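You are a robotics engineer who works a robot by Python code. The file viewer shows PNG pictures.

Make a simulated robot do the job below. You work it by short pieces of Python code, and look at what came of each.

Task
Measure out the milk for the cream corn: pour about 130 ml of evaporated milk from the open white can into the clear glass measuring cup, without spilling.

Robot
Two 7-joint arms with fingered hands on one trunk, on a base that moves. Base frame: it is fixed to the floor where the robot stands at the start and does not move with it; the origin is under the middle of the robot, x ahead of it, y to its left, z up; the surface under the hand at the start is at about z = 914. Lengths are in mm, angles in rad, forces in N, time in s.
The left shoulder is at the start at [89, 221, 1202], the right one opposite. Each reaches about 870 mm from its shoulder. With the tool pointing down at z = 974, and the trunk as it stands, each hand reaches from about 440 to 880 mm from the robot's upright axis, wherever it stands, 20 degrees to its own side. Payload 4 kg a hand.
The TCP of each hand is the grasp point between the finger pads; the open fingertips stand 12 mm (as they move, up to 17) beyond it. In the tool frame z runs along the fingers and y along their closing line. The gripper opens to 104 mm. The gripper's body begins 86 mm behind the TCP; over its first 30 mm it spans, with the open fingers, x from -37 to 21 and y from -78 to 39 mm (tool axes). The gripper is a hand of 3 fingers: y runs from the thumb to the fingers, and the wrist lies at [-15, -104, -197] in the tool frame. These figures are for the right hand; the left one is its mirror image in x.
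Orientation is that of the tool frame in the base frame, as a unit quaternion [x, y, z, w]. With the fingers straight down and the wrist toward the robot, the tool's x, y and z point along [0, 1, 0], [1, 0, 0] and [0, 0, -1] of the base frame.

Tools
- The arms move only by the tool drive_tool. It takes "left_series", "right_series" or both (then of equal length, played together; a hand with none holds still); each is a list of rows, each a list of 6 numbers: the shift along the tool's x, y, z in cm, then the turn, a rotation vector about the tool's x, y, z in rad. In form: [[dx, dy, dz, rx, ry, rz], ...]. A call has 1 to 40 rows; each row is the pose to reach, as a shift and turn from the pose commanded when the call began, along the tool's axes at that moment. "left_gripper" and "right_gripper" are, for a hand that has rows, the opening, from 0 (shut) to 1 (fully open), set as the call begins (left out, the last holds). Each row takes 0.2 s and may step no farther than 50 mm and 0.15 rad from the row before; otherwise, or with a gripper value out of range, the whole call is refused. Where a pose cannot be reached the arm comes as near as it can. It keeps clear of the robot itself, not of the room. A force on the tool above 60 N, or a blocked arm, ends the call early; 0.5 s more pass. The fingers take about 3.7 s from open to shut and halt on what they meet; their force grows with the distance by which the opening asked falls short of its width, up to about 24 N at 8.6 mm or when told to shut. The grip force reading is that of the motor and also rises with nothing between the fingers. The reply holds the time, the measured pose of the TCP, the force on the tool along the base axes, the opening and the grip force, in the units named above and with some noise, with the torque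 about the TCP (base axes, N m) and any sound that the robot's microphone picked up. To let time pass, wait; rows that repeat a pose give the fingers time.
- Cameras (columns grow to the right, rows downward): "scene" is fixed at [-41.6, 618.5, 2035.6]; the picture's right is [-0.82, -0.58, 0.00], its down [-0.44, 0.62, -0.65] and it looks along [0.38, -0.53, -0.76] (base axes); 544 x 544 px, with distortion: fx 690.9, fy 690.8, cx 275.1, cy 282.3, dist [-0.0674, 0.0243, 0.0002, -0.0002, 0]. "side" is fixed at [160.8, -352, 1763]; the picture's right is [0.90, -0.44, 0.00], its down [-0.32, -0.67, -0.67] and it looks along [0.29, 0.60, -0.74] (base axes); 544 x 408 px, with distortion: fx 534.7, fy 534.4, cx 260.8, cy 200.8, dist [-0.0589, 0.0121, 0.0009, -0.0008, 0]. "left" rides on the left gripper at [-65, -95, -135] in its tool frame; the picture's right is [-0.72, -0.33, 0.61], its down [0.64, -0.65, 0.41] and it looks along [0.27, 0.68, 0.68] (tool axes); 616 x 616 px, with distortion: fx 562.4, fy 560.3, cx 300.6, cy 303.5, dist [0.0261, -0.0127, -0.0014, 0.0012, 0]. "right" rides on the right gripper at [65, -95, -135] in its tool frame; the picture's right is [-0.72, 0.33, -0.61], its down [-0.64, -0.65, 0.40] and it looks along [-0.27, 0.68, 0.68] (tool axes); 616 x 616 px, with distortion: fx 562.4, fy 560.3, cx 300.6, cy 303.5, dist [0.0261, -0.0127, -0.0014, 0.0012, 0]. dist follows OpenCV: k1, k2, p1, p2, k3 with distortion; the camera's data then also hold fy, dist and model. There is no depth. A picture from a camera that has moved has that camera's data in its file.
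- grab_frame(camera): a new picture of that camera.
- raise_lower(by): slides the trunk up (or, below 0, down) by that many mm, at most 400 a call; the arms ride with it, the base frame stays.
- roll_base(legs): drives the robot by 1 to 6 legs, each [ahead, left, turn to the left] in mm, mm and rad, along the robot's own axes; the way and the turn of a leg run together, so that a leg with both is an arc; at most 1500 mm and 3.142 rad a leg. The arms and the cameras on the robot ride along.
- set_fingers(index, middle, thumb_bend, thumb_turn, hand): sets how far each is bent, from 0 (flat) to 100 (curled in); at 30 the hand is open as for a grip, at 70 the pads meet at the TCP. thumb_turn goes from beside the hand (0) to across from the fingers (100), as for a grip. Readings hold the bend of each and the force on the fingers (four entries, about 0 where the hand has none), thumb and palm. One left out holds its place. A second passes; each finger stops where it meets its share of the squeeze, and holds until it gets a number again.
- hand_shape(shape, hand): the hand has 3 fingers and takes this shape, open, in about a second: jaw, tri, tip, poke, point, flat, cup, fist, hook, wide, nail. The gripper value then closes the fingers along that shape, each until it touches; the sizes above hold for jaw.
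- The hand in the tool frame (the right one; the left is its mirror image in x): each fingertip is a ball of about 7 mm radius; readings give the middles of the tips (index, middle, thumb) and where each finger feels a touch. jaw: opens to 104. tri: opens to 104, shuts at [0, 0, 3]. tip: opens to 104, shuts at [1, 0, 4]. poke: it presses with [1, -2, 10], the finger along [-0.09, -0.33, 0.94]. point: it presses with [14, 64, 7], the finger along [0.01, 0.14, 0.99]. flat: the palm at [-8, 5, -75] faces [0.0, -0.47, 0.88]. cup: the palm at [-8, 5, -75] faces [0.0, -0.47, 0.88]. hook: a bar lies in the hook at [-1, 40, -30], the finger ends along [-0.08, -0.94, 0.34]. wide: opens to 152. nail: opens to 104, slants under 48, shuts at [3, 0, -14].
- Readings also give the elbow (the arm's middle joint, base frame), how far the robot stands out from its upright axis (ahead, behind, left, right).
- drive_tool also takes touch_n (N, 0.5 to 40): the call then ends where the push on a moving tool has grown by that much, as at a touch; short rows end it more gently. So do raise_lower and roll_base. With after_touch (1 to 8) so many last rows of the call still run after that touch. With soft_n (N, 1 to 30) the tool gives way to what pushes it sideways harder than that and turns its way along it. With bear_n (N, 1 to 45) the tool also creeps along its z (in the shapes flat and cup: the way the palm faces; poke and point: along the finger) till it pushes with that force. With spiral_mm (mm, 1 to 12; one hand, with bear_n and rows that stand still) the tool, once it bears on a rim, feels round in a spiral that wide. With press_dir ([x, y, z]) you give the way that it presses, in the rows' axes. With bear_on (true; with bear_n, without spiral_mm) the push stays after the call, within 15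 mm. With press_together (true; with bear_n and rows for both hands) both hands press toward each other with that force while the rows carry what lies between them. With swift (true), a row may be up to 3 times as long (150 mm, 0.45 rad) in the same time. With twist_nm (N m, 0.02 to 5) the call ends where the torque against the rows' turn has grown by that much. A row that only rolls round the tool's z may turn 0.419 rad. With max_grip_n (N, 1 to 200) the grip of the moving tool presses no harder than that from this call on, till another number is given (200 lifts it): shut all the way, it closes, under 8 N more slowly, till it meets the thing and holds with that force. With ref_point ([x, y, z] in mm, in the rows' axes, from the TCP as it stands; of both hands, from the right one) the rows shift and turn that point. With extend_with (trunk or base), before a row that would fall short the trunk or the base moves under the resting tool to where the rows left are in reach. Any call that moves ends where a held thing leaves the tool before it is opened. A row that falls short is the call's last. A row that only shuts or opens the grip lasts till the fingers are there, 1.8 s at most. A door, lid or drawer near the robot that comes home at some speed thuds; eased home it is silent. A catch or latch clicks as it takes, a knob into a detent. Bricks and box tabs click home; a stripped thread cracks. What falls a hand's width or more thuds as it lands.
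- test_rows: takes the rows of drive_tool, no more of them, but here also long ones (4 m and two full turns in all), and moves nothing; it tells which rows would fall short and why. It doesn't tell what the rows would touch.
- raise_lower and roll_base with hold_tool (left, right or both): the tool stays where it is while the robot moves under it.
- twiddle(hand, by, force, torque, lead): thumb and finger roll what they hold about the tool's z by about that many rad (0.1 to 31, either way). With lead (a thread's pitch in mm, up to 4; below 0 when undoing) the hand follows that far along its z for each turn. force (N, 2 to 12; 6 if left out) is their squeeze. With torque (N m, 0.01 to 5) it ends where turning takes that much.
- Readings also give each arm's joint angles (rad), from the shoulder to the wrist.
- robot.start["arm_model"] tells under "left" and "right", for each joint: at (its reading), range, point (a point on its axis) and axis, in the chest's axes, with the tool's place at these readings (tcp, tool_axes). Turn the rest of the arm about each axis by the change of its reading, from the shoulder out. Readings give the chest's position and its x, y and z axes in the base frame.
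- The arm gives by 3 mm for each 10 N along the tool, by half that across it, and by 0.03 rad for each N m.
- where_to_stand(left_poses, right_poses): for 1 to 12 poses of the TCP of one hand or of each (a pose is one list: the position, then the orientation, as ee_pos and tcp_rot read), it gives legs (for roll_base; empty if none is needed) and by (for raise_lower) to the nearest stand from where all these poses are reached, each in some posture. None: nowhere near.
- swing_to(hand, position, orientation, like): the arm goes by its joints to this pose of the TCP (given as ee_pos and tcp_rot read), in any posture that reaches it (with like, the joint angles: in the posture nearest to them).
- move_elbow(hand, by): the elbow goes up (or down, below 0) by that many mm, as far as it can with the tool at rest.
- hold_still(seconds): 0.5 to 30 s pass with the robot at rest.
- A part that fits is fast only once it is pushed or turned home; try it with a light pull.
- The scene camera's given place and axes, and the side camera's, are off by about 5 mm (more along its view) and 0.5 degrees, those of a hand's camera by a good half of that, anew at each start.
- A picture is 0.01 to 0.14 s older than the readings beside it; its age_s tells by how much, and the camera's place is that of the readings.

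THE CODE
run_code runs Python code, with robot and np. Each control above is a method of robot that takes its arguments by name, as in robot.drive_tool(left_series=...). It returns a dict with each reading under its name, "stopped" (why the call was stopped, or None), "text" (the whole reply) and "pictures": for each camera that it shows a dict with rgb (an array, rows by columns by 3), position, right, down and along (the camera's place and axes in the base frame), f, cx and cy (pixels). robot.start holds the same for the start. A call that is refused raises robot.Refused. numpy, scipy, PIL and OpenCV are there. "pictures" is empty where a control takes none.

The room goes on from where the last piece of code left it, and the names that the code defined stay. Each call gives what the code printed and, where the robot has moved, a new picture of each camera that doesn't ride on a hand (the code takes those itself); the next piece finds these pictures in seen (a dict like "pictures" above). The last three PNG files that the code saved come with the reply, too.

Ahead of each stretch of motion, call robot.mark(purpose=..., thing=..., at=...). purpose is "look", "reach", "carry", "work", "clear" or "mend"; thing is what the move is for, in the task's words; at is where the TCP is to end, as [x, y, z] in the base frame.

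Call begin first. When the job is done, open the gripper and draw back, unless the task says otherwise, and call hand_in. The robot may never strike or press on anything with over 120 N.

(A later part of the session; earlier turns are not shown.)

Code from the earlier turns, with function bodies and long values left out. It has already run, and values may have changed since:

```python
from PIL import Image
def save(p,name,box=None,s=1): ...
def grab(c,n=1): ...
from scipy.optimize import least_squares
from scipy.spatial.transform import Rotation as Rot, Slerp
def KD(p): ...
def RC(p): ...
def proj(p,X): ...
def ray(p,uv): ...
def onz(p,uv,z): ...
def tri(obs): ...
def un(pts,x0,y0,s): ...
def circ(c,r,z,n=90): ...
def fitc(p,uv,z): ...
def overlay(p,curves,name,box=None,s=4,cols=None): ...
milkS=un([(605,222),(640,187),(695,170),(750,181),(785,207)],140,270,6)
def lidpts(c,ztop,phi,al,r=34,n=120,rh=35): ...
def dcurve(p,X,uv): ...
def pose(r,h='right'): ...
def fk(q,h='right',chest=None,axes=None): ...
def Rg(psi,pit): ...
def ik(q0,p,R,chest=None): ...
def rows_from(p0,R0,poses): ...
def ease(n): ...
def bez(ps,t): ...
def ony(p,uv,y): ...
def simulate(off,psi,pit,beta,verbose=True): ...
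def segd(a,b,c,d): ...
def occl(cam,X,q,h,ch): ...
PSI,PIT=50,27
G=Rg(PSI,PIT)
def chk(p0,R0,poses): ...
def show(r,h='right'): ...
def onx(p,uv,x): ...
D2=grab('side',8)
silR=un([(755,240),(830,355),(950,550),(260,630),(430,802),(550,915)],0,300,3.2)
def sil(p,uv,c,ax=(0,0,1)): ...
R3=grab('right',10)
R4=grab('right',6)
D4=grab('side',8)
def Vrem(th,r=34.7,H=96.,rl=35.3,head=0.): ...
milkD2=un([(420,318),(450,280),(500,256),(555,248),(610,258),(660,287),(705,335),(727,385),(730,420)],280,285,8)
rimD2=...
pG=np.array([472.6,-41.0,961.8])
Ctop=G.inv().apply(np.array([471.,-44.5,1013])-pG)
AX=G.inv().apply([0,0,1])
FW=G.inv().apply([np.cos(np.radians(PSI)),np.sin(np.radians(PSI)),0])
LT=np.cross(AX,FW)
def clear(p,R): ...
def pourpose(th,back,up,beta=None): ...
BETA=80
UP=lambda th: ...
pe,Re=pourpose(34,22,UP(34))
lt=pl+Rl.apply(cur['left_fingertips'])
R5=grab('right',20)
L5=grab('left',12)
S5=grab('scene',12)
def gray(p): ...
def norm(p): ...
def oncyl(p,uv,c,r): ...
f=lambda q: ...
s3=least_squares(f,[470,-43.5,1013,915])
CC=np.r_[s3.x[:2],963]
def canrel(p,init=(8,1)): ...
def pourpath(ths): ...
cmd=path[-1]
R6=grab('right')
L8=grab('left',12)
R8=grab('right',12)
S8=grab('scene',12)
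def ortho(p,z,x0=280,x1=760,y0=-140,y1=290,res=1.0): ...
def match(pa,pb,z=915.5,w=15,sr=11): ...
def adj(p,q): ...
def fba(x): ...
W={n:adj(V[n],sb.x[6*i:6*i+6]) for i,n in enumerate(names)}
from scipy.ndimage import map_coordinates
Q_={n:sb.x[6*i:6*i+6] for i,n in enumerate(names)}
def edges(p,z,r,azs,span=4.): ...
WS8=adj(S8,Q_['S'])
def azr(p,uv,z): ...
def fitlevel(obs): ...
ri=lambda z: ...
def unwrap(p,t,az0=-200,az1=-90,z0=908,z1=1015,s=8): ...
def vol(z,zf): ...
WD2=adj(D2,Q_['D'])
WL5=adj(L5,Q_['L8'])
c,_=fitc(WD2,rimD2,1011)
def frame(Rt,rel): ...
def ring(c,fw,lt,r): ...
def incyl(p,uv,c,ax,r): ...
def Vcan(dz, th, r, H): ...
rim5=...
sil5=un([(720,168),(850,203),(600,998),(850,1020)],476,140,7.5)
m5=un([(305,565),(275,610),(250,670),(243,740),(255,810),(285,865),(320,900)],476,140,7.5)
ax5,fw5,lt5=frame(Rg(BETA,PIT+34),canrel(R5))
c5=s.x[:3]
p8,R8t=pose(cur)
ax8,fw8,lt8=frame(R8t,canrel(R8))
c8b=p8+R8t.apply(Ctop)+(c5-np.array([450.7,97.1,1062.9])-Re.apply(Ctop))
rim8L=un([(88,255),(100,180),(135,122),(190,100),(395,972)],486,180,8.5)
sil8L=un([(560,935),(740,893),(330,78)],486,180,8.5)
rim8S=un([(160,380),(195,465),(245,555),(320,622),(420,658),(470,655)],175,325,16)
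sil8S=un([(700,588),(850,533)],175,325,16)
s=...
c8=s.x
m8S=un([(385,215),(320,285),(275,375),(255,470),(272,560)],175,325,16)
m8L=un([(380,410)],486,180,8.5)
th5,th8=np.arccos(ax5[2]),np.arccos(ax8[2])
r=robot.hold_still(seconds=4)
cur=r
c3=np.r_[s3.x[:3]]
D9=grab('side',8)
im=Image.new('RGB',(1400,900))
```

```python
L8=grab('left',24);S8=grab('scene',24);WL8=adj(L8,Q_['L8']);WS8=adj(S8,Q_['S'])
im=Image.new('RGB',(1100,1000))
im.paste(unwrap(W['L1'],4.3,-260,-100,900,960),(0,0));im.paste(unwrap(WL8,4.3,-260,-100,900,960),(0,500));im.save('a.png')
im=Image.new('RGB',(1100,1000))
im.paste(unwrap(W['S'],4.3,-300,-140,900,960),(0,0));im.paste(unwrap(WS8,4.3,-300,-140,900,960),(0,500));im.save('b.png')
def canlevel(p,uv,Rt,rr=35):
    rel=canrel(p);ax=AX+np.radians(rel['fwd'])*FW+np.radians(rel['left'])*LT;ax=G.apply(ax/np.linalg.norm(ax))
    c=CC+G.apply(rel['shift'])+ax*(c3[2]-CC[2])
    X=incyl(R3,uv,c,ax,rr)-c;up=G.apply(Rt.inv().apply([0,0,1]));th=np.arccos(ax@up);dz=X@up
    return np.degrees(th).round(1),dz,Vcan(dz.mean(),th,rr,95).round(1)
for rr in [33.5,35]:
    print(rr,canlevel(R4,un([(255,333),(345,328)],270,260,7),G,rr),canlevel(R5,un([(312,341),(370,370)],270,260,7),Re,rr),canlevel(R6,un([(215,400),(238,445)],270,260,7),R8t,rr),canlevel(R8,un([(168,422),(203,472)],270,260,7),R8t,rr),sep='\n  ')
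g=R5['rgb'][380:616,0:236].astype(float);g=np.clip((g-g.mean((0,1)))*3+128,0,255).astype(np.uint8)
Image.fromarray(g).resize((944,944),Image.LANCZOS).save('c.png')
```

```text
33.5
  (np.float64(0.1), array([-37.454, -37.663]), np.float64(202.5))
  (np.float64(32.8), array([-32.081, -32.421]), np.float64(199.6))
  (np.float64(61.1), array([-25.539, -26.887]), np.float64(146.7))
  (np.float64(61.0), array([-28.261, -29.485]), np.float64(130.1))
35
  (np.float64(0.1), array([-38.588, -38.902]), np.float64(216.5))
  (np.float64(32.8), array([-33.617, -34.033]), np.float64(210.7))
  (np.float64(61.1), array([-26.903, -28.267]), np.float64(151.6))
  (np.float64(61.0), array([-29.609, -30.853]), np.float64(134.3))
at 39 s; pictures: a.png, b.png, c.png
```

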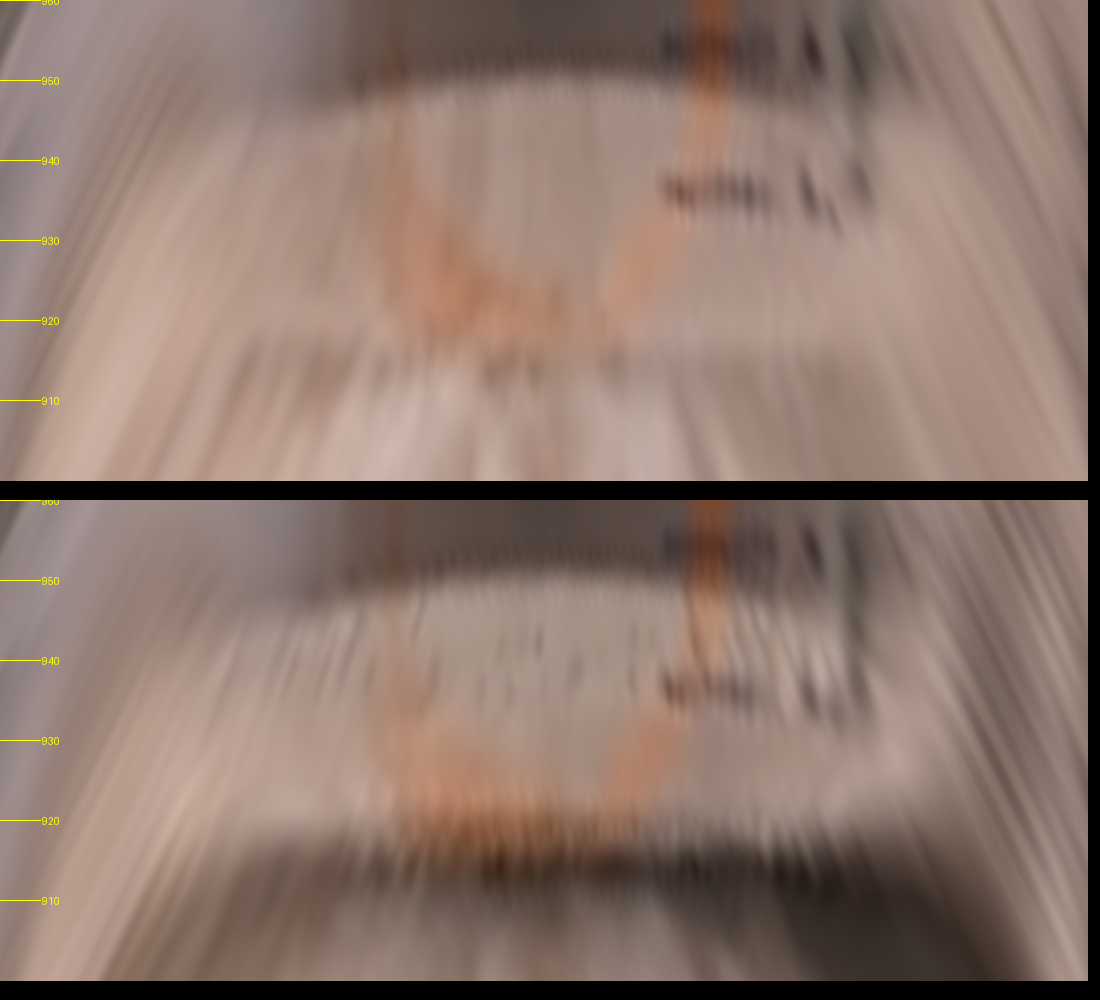

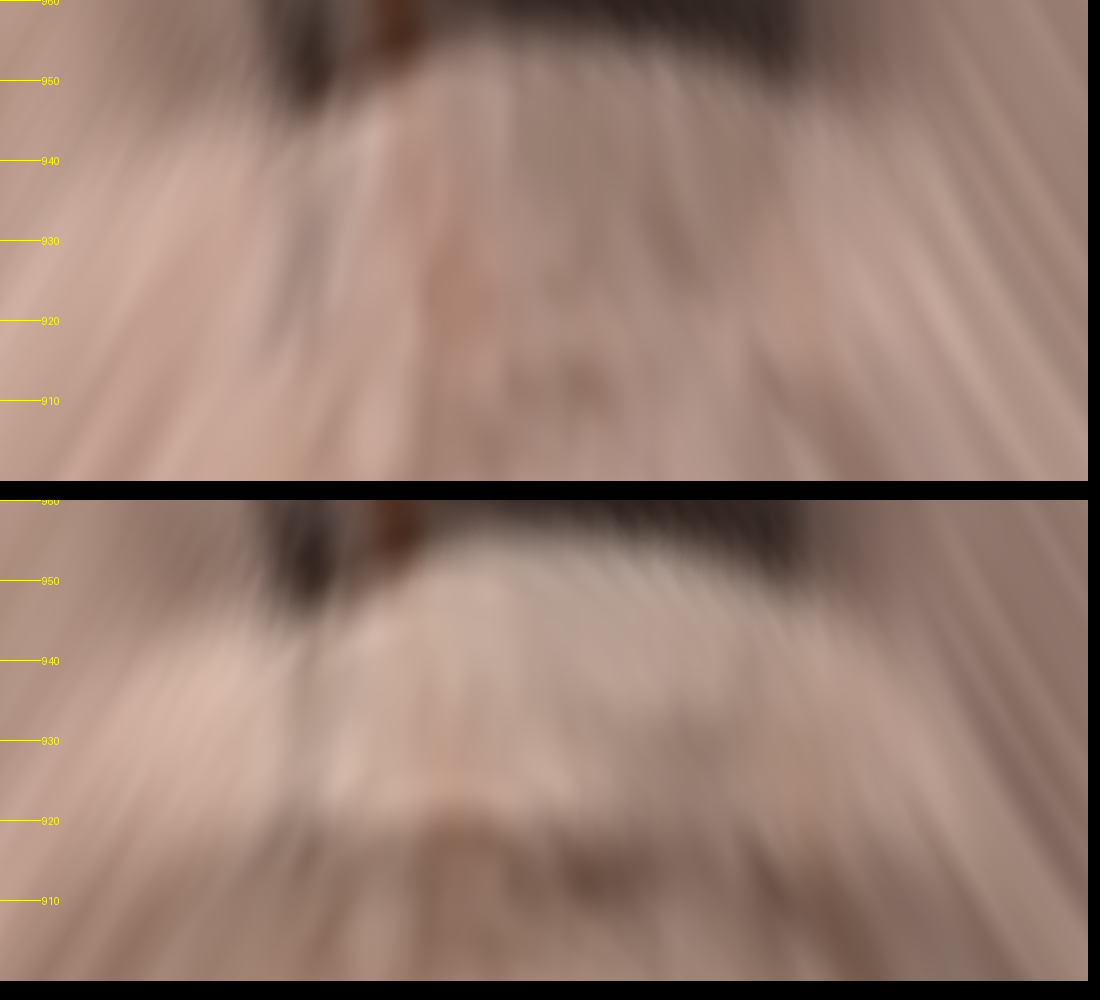

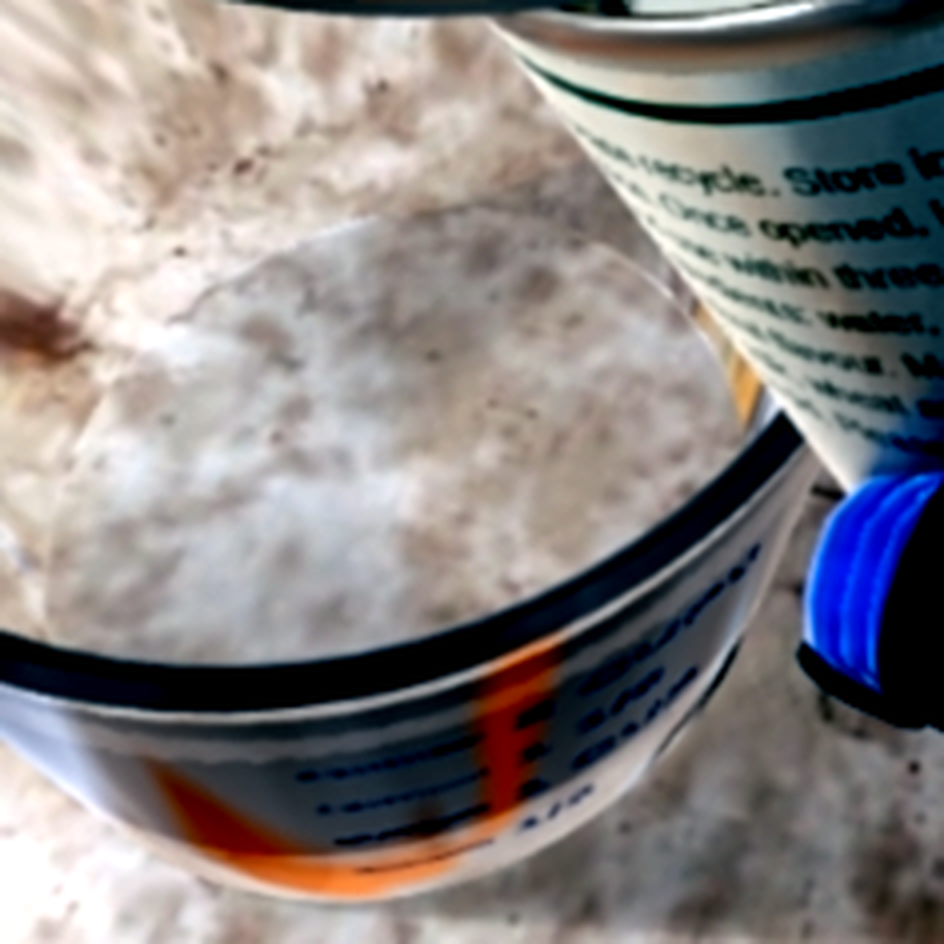

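```python
Vm=lambda th,rr=34: Vcan(-35.3*np.sin(np.radians(th))+1.52,np.radians(th),rr,95)
print([(t,round(Vm(61)-Vm(t),1)) for t in [62,64,66,68,69,70,71,72,73,75]])
n=15;ts=ease(n)
path=[]
for i,t in enumerate(ts):
    u=min(1,(i+1)/6);u=u*u*(3-2*u)
    tt=0.5*t+0.5*(i+1)/n
    th=62+8*tt
    path.append(pourpose(th,22-13*u,UP(61)+(25-UP(61))*tt))
print(chk(*cmd,path),[clear(*x) for x in path[::3]],clear(*path[-1]))
txt=robot.test_rows(right_series=rows_from(*cmd,path))['text'];print(txt)
print([np.linalg.norm(lt-(p+R.apply([-15,-104,-197])),axis=1).min().round() for p,R in path+[pourpose(72,9,25),pourpose(75,9,25),pourpose(72,9,25,86),pourpose(75,9,25,88)]])
```

```text
[(62, np.float64(6.5)), (64, np.float64(19.3)), (66, np.float64(31.7)), (68, np.float64(43.6)), (69, np.float64(49.4)), (70, np.float64(55.1)), (71, np.float64(60.6)), (72, np.float64(65.9)), (73, np.float64(71.2)), (75, np.float64(81.2))]
(np.float64(3.2), 0.012) [[np.float64(11.5), np.float64(75.5), np.float64(30.1)], [np.float64(7.6), np.float64(74.4), np.float64(29.0)], [np.float64(6.6), np.float64(73.0), np.float64(27.6)], [np.float64(6.7), np.float64(71.3), np.float64(27.7)], [np.float64(6.9), np.float64(69.8), np.float64(27.7)]] [np.float64(7.0), np.float64(69.2), np.float64(27.6)]
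every row is in reach
right fingertips at the last pose, as now bent (base frame): [[490.0, 105.0, 1048.0], [489.0, 87.0, 1051.0], [413.0, 114.0, 1050.0]]
[np.float64(141.0), np.float64(137.0), np.float64(133.0), np.float64(128.0), np.float64(123.0), np.float64(120.0), np.float64(118.0), np.float64(116.0), np.float64(113.0), np.float64(111.0), np.float64(109.0), np.float64(107.0), np.float64(105.0), np.float64(104.0), np.float64(103.0), np.float64(95.0), np.float64(84.0), np.float64(106.0), np.float64(98.0)]
at 39 s; pictures: scene, side
```

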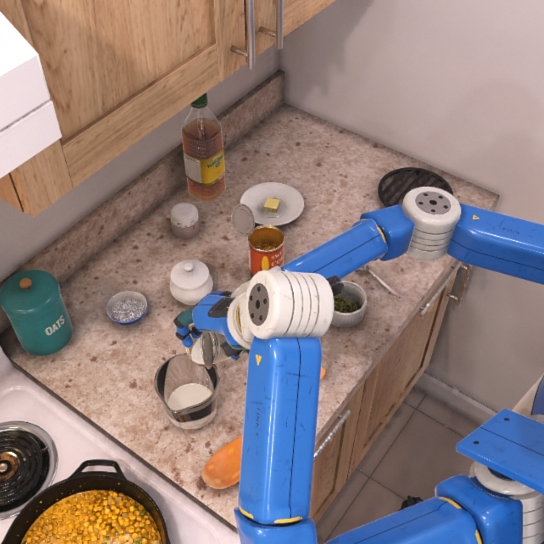

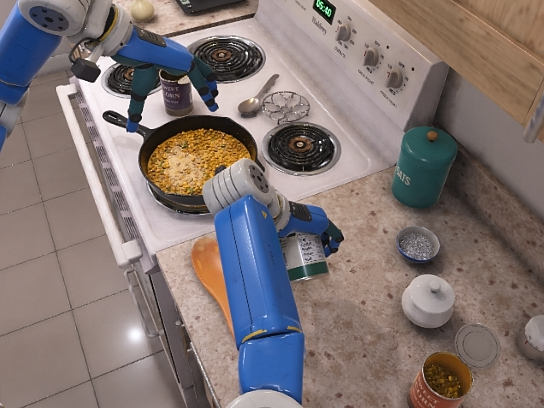

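```python
path=[]
for i,t in enumerate(ts):
    u=min(1,(i+1)/7);u=u*u*(3-2*u)
    tt=0.5*t+0.5*(i+1)/n
    path.append(pourpose(62+8.5*tt,22-12*u,UP(61)+(27-UP(61))*tt**2,80+4*tt))
print(min(min(clear(*x)) for x in path),np.linalg.norm(lt-(path[-1][0]+path[-1][1].apply([-15,-104,-197])),axis=1))
assert min(min(clear(*x)) for x in path)>6.5
robot.mark(purpose='work',thing='evaporated milk into the clear glass measuring cup',at=path[-1][0].round().tolist())
r=robot.drive_tool(right_series=rows_from(*cmd,path));cmd=path[-1];show(r)
Sa=grab('scene')
W2=[]
for s_ in (3,5):
    r=robot.hold_still(seconds=s_);W2.append(r['right_mean force'])
cur=r;print(W2)
L9=grab('left',6);R9=grab('right',6);S9=grab('scene',8)
save(L9,'a.png',(420,215,616,415),5)
im=Image.new('RGB',(1540,770))
for i,p in enumerate([Sa,S9]): im.paste(Image.fromarray(p['rgb']).crop((140,330,250,440)).resize((770,770),Image.LANCZOS),(770*i,0))
im.save('b.png');save(R9,'c.png',s=1.6)
print(canrel(R9))
```

```text
9.0 [108.133 123.795 154.556]
t 42.9 stopped None
  right_ee_pos [454.4, 104.5, 1056.9]
  right_tcp_rot [0.741, 0.668, -0.048, 0.045]
  right_contact_force [0.1, -0.9, -2.2]
  right_wrist_torque [0.0, 0.02, -0.02]
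  right_gripper_width 63.0
  right_gripper_force 18.1
  right_shape jaw
  right_bend [45.0, 44.0, 47.0, 99.0]
  right_finger forces [10.9, 6.7, 0.1, 0.1, 17.2, 0.0]
  right_fingertips [[5.5, 39.5, 4.4], [-11.7, 40.4, 4.0], [1.3, -39.2, 2.7]]
  right_touch [[4.8, 34.9, 3.1], [-11.7, 37.2, 3.4], [0.3, -33.5, 0.3]]
  right_joint angles [1.73, 0.028, -1.21, 0.923, 0.948, -1.58, 1.269]
  right_elbow [214.6, -166.5, 1235.3]
  right joints allow a turn about the tool's z of [0.175, -1.571]
  chest position [-169.2, -71.4, 1188.5]
[[-0.13, 0.01, -1.55], [0.04, 0.1, -1.41]]
{'fwd': np.float64(-0.59), 'left': np.float64(-0.87), 'spin': np.float64(-0.3), 'shift': array([-0.607, -0.276, -0.92 ]), 'res': np.float64(0.04), 'n': np.int64(120)}
at 51 s; pictures: scene, side, a.png, b.png, c.png
```

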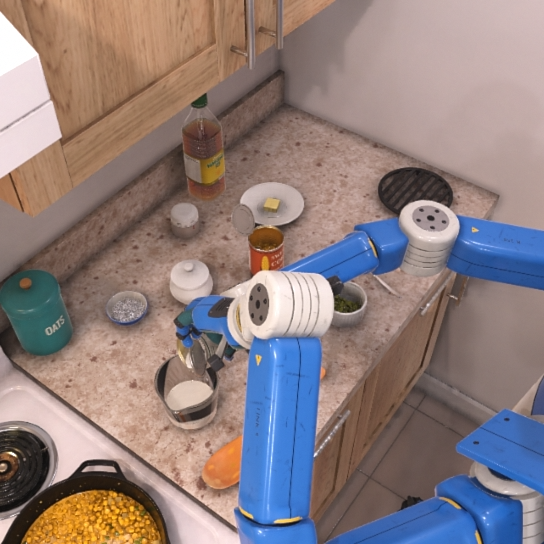

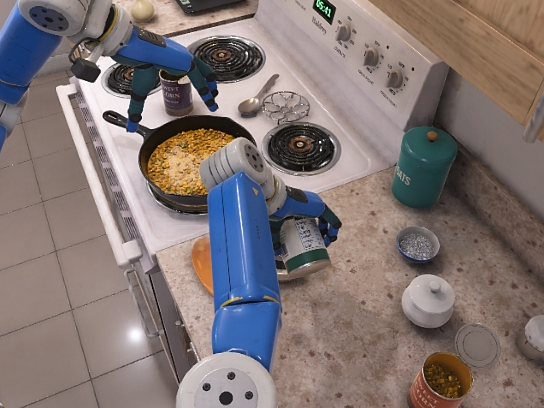

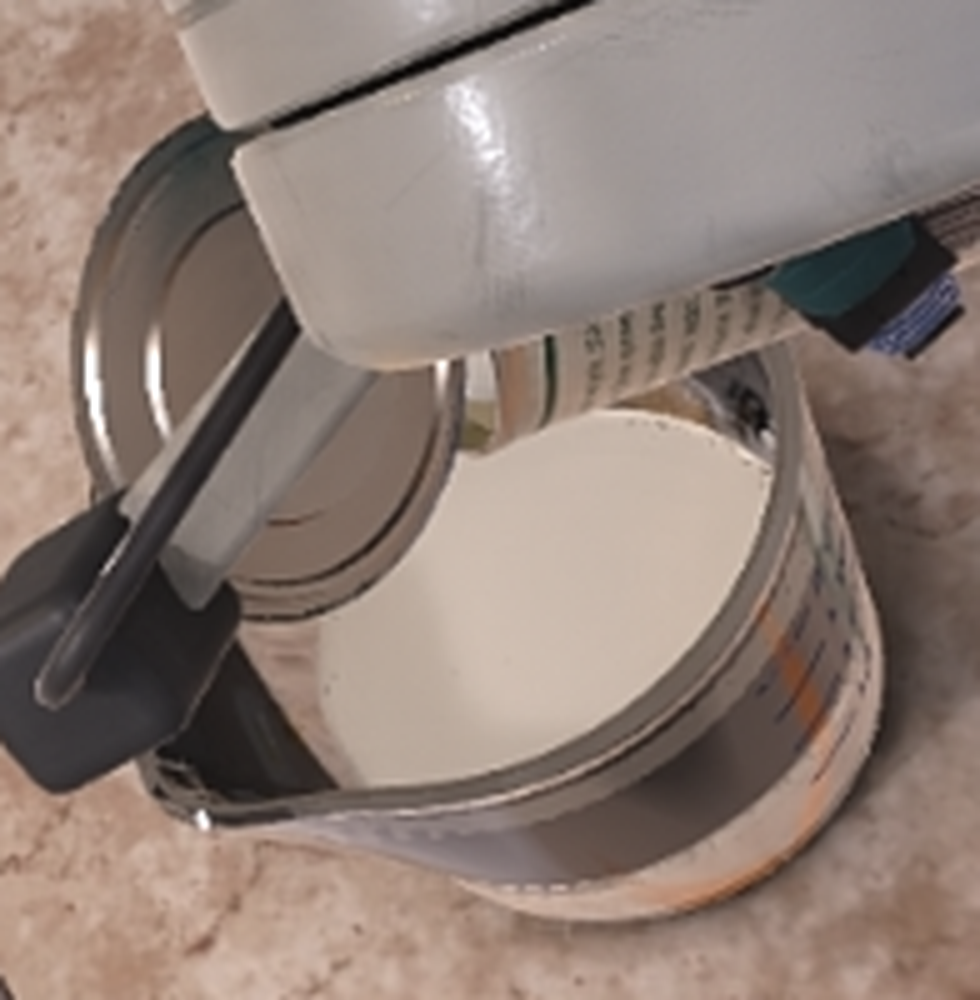

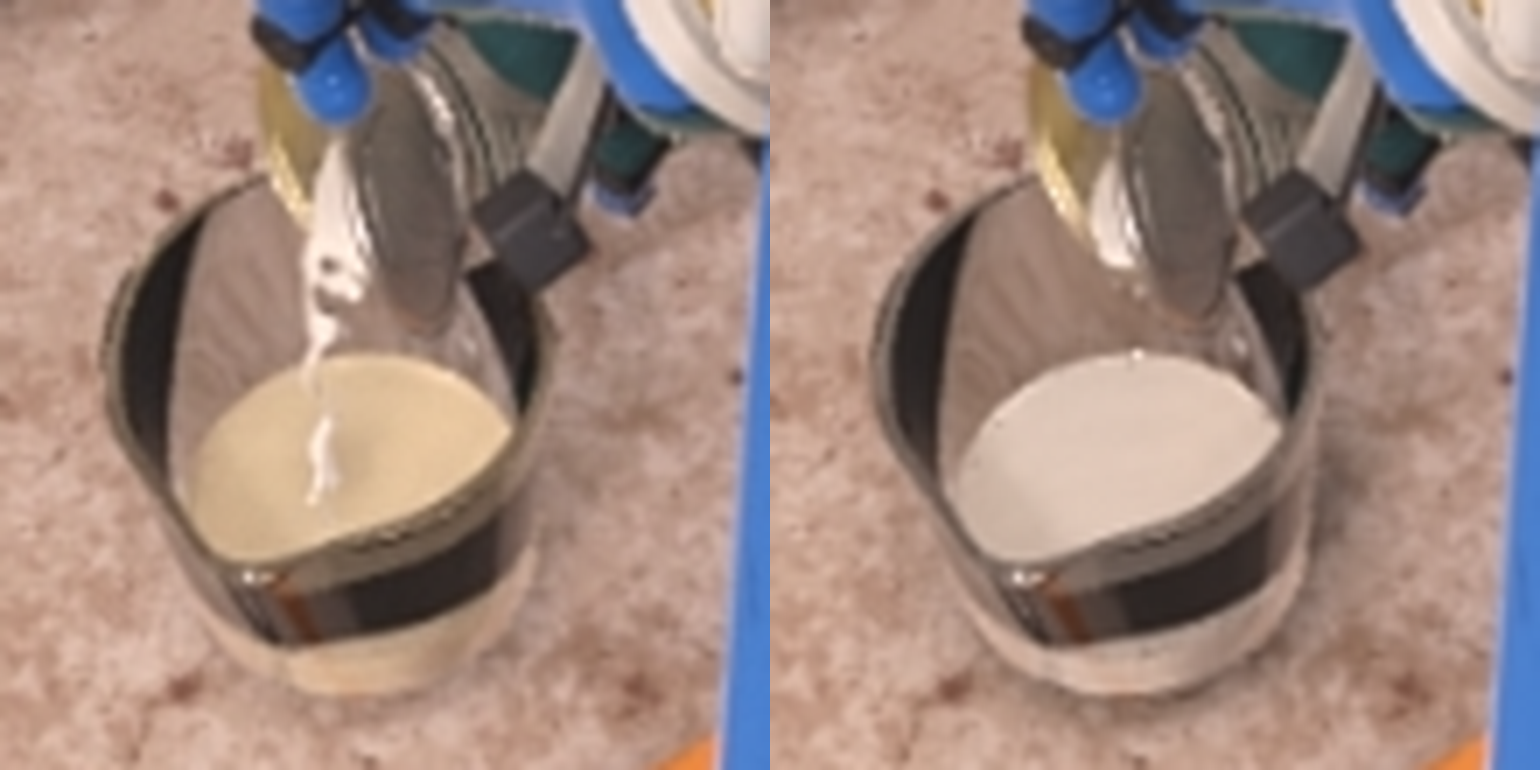

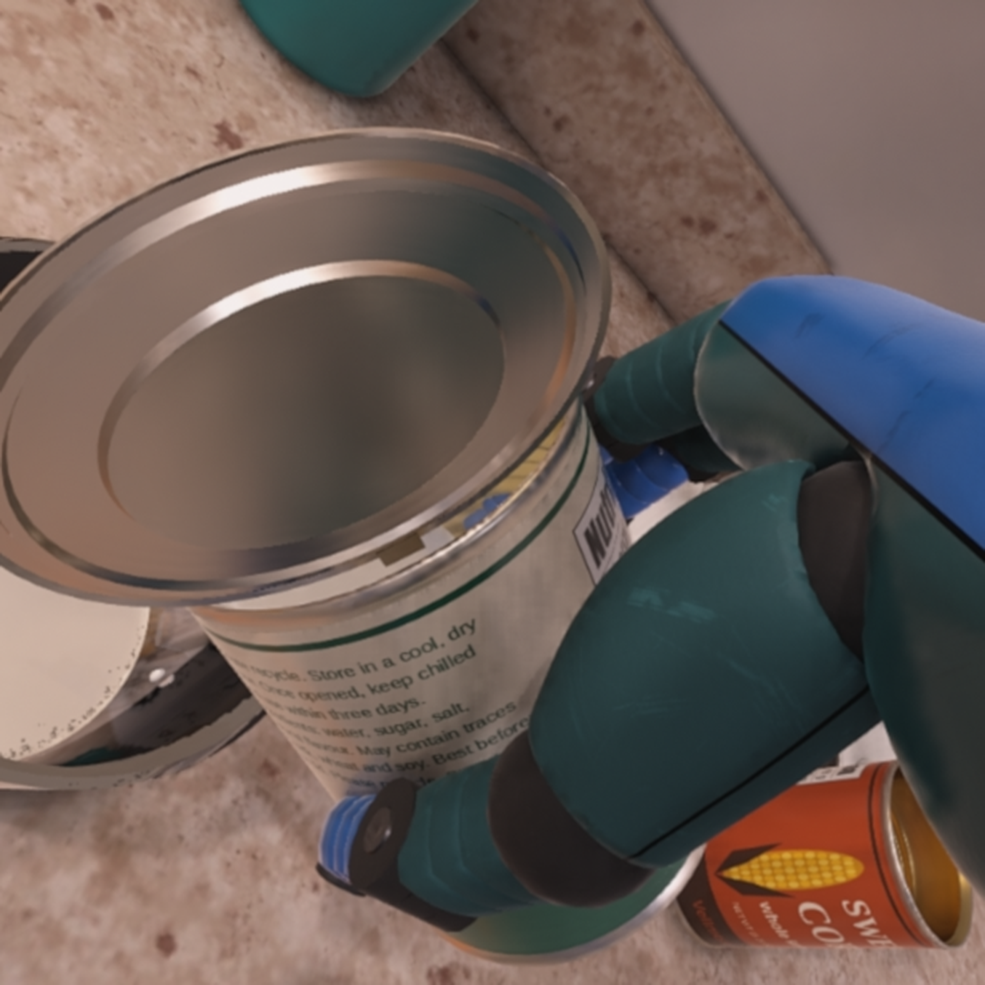

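```python
L9=grab('left',16);R9=grab('right',12);S9=grab('scene',24)
WL9=adj(L9,Q_['L8']);WS9=adj(S9,Q_['S'])
def level(p,z0,azs):
    uv=edges(p,z0,ri(z0),azs,3.5)
    return np.array([least_squares(lambda z:azr(p,u,z[0])[1]-ri(z[0]),[z0]).x[0] for u in uv])
azL=[-70,-65,-60,-55,-50,-45,-40,35,40,45,50,55];azS=list(range(-90,10,8))
for nme,p,z0,az in [('L8',WL8,932,azL),('L9',WL9,940,azL),('S8',WS8,932,azS),('S9',WS9,940,azS)]:
    z=level(p,z0,az);print(nme,z.round(1),np.median(z).round(2),[round(vol(np.median(z),zf)) for zf in (917,918.5,920)])
save(R9,'a.png',(240,290,340,370),10)
R9t=pose(cur)[1]
for rr in [33.5,35]: print(canlevel(R9,un([(443,528),(453,541)],0,0,1.6),R9t,rr))
im=Image.new('RGB',(1100,1000))
im.paste(unwrap(WL8,4.3,-260,-100,900,960),(0,0));im.paste(unwrap(WL9,4.3,-260,-100,900,960),(0,500));im.save('b.png')
```

```text
L8 [931.5 932.2 932.4 931.8 931.8 931.5 931.9 932.4 931.4 932.  932.5 932.9] 931.93 [84, 76, 68]
L9 [941.4 941.5 941.3 941.2 940.8 940.5 939.3 943.8 934.7 941.8 941.1 940.7] 941.17 [140, 132, 124]
S8 [932.5 932.1 932.1 932.  933.2 932.9 931.8 932.  932.4 932.2 932.3 932.7 932.2] 932.25 [86, 78, 70]
S9 [942.4 940.7 941.  940.6 941.3 941.4 940.6 940.7 941.4 941.1 941.2 942.  941.7] 941.16 [140, 132, 123]
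(np.float64(70.0), array([-29.697, -30.562]), np.float64(81.8))
(np.float64(70.0), array([-30.946, -31.824]), np.float64(85.1))
at 51 s; pictures: a.png, b.png
```

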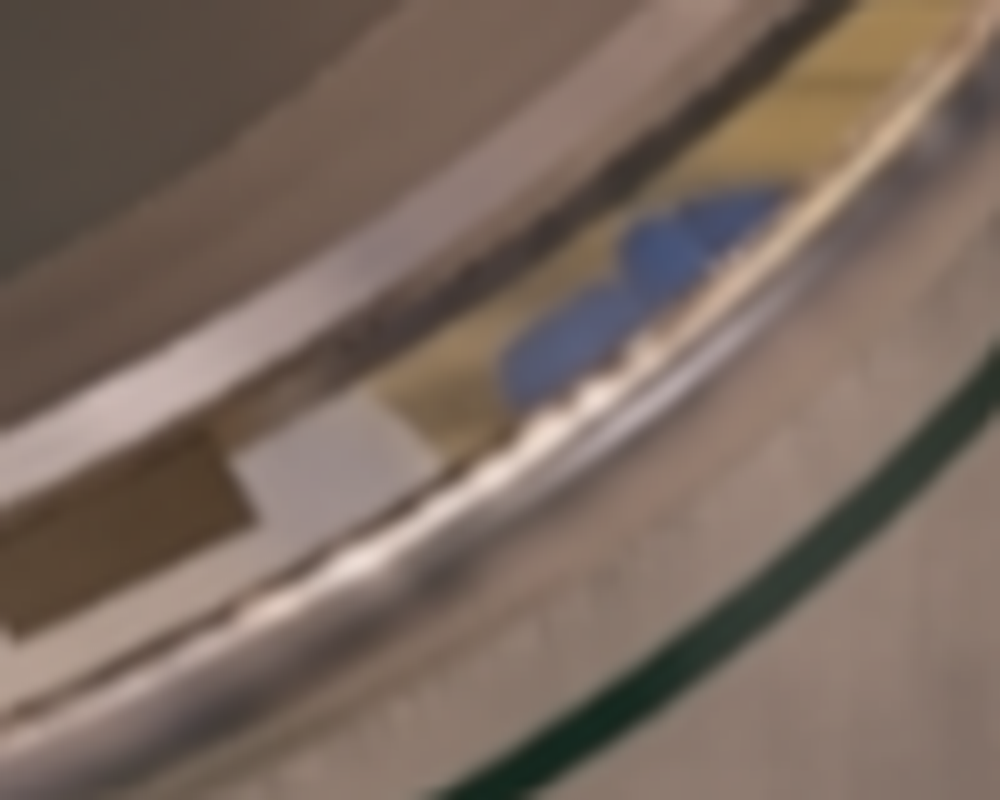

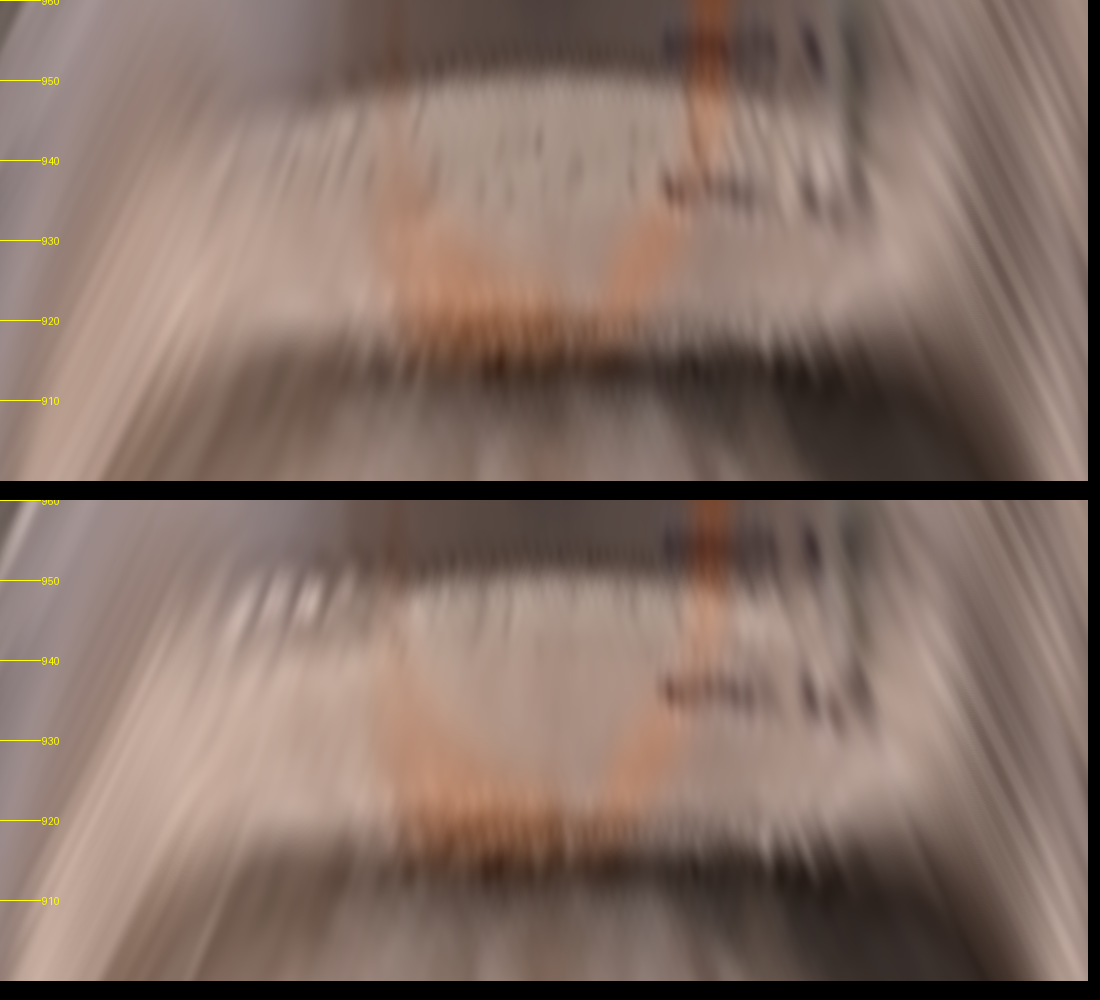

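```python
dense=[]
for t in np.linspace(0,1,60):
    th=70.5+(34-70.5)*t
    dense.append(pourpose(th,10+14*t**1.5,UP(th-1)+(27-UP(69.5))*(1-t)+3*t,84-4*t))
pb=dense[-1][0]
for t in np.linspace(1,0,120)[1:]:
    u=np.clip((t-0.15)/0.85,0,1)**1.4
    dense.append((bez([pG,pG+[0,0,105],pb+[0,-70,14],pb],t),Rg(PSI+(80-PSI)*u,PIT+34*u)))
sarc=np.r_[0,np.cumsum([np.hypot(np.linalg.norm(b[0]-a[0]),190*(b[1]*a[1].inv()).magnitude()) for a,b in zip(dense[:-1],dense[1:])])]
sl=Slerp(sarc,Rot.concatenate([d[1] for d in dense]));PP=np.array([d[0] for d in dense])
N=30;v=np.minimum(np.minimum((np.arange(N)+1)/4,1),((N-np.arange(N))/8)**1.2);ss=np.minimum(np.cumsum(v)/v.sum()*sarc[-1],sarc[-1])
path=[(np.array([np.interp(s_,sarc,PP[:,k]) for k in range(3)]),sl(s_)) for s_ in ss]
print(chk(*cmd,path),[min(clear(*x)) for x in path[:18]],[x[0].round(1) for x in path[-5:]])
txt=robot.test_rows(right_series=rows_from(*cmd,path))['text'];print(txt)
assert txt.startswith('every row') and min(min(clear(*x)) for x in path)>6.5
robot.mark(purpose='carry',thing='open white can of evaporated milk',at=pG.round().tolist())
r=robot.drive_tool(right_series=rows_from(*cmd,path));cmd=path[-1];cur=r;show(r)
R10=grab('right',4);save(R10,'r.png',s=1.5);print(canrel(R10))
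```

```text
(np.float64(14.8), 0.084) [np.float64(9.4), np.float64(9.1), np.float64(8.9), np.float64(8.7), np.float64(9.2), np.float64(10.3), np.float64(11.7), np.float64(12.9), np.float64(13.8), np.float64(17.3), np.float64(22.0), np.float64(26.9), np.float64(32.2), np.float64(37.6), np.float64(43.1), np.float64(48.7), np.float64(54.5), np.float64(60.3)] [array([472.4, -40.4, 978.1]), array([472.5, -40.8, 971.1]), array([472.6, -41. , 966.2]), array([472.6, -41. , 963.1]), array([472.6, -41. , 961.8])]
every row is in reach
right fingertips at the last pose, as now bent (base frame): [[506.0, -61.0, 965.0], [503.0, -68.0, 949.0], [445.0, -13.0, 961.0]]
t 57.8 stopped None
  right_ee_pos [472.1, -40.2, 962.1]
  right_tcp_rot [0.772, 0.361, 0.475, -0.219]
  right_contact_force [0.4, -0.2, 0.2]
  right_wrist_torque [-0.04, -0.05, 0.0]
  right_gripper_width 63.0
  right_gripper_force 17.9
  right_shape jaw
  right_bend [45.0, 44.0, 47.0, 99.0]
  right_finger forces [10.7, 6.8, 0.0, 0.0, 17.0, 0.0]
  right_fingertips [[5.5, 39.5, 4.4], [-11.2, 41.1, 4.3], [1.3, -39.2, 2.7]]
  right_touch [[4.7, 35.0, 2.5], [-12.4, 36.4, 3.5], [0.1, -34.3, 0.8]]
  right_joint angles [0.887, 0.592, -1.115, 1.854, -0.103, -1.196, 2.627]
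  right_elbow [167.3, -417.9, 1035.7]
  right joints allow a turn about the tool's z of [2.094, -4.538]
  chest position [-168.7, -73.4, 1188.9]
{'fwd': np.float64(0.11), 'left': np.float64(-0.43), 'spin': np.float64(-0.21), 'shift': array([-0.499, -0.292, -1.199]), 'res': np.float64(0.03), 'n': np.int64(120)}
at 58 s; pictures: scene, side, r.png
```

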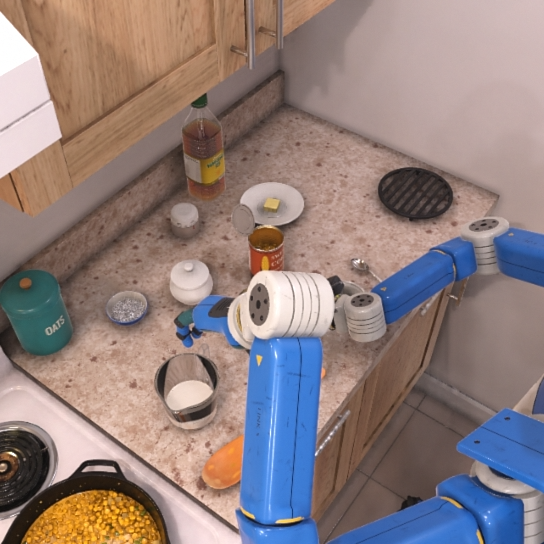

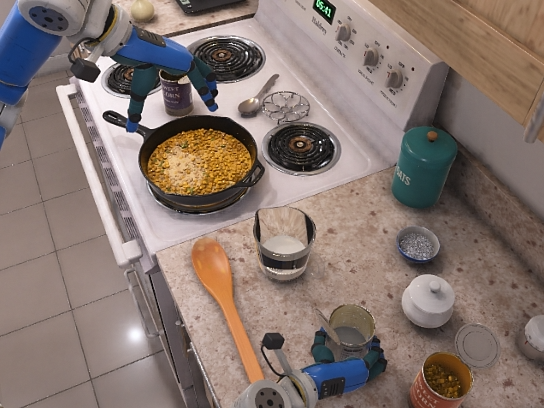

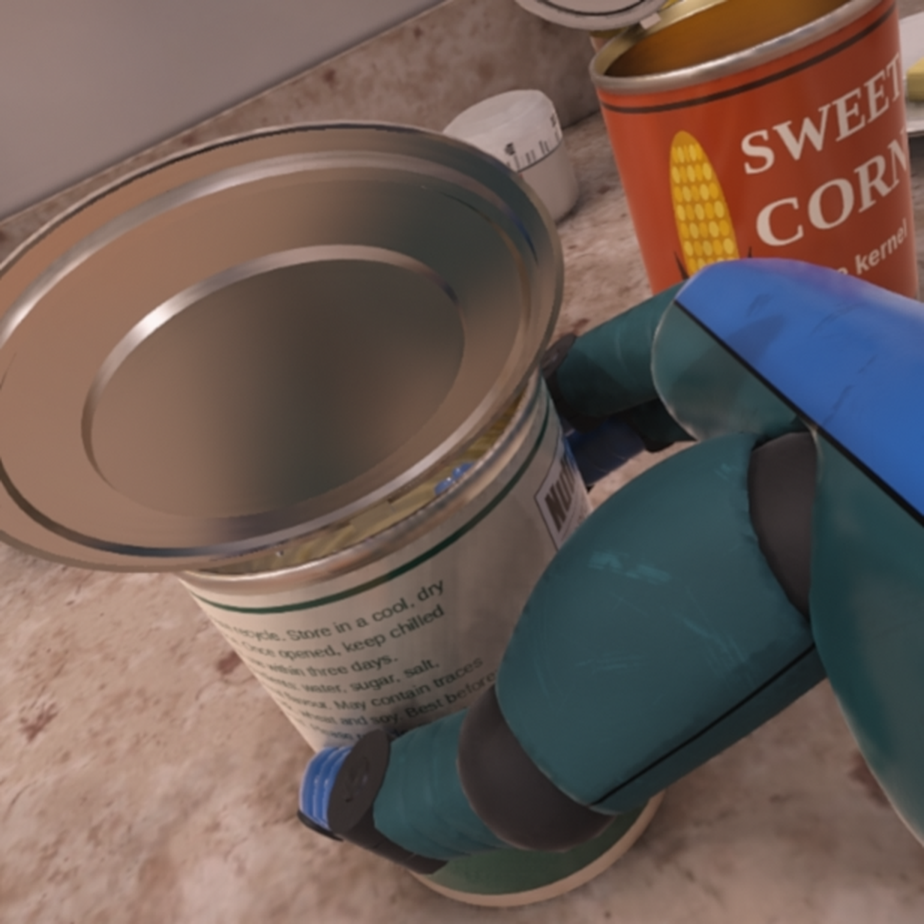

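```python
D10=grab('side',24);L10=grab('left',10);WD10=adj(D10,Q_['D'])
im=Image.new('RGB',(1440,840))
for i,p in enumerate([D4,D10]): im.paste(Image.fromarray(np.clip(p['rgb']*1.4,0,255).astype(np.uint8)).crop((322,295,382,365)).resize((720,840),Image.LANCZOS),(720*i,0))
im.save('a.png')
save(D10,'b.png',(230,195,380,345),6.5);save(L10,'c.png',(420,195,616,415),4.5)
z=level(WD10,941,list(range(25,100,8)));print(z,[round(vol(np.median(z),zf)) for zf in (917,918.5,920)])
# level in the can: colour step down the far wall
for nme,p in [('before',adj(D4,Q_['D'])),('after',WD10)]:
    zs=np.arange(995,925,-1.);prof=0
    for az in np.radians(np.arange(30,66,3)):
        uv=proj(p,np.c_[np.full(len(zs),474.3+34.3*np.cos(az)),np.full(len(zs),-42.5+34.3*np.sin(az)),zs])
        prof=prof+np.array([map_coordinates(p['rgb'][...,k].astype(float),[uv[:,1],uv[:,0]],order=1) for k in range(3)])/12
    print(nme,[(int(a),int(b),int(c)) for a,b,c in zip(zs[::2],prof[2][::2],(prof[0]-prof[2])[::2])])
```

```text
[941.    940.153 940.899 940.804 940.03  939.638 939.514 941.205 939.165 941.   ] [136, 128, 119]
before [(995, 62, 55), (993, 62, 55), (991, 59, 54), (989, 57, 52), (987, 56, 51), (985, 52, 48), (983, 50, 46), (981, 50, 42), (979, 52, 36), (977, 56, 28), (975, 63, 21), (973, 69, 14), (971, 73, 10), (969, 76, 9), (967, 77, 9), (965, 78, 9), (963, 80, 10), (961, 82, 10), (959, 85, 11), (957, 87, 11), (955, 89, 12), (953, 90, 12), (951, 92, 12), (949, 93, 12), (947, 95, 13), (945, 98, 13), (943, 100, 13), (941, 103, 14), (939, 105, 14), (937, 108, 14), (935, 110, 14), (933, 112, 14), (931, 113, 14), (929, 113, 14), (927, 114, 14)]
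after [(995, 78, 38), (993, 76, 38), (991, 74, 38), (989, 74, 37), (987, 74, 37), (985, 75, 36), (983, 78, 36), (981, 79, 36), (979, 78, 36), (977, 76, 36), (975, 74, 37), (973, 74, 37), (971, 75, 37), (969, 75, 37), (967, 75, 37), (965, 75, 36), (963, 76, 36), (961, 76, 35), (959, 75, 34), (957, 74, 34), (955, 73, 33), (953, 73, 31), (951, 74, 29), (949, 77, 27), (947, 81, 23), (945, 82, 19), (943, 77, 14), (941, 70, 11), (939, 67, 8), (937, 67, 6), (935, 68, 6), (933, 69, 6), (931, 70, 6), (929, 71, 6), (927, 72, 7)]
at 58 s; pictures: a.png, b.png, c.png
```

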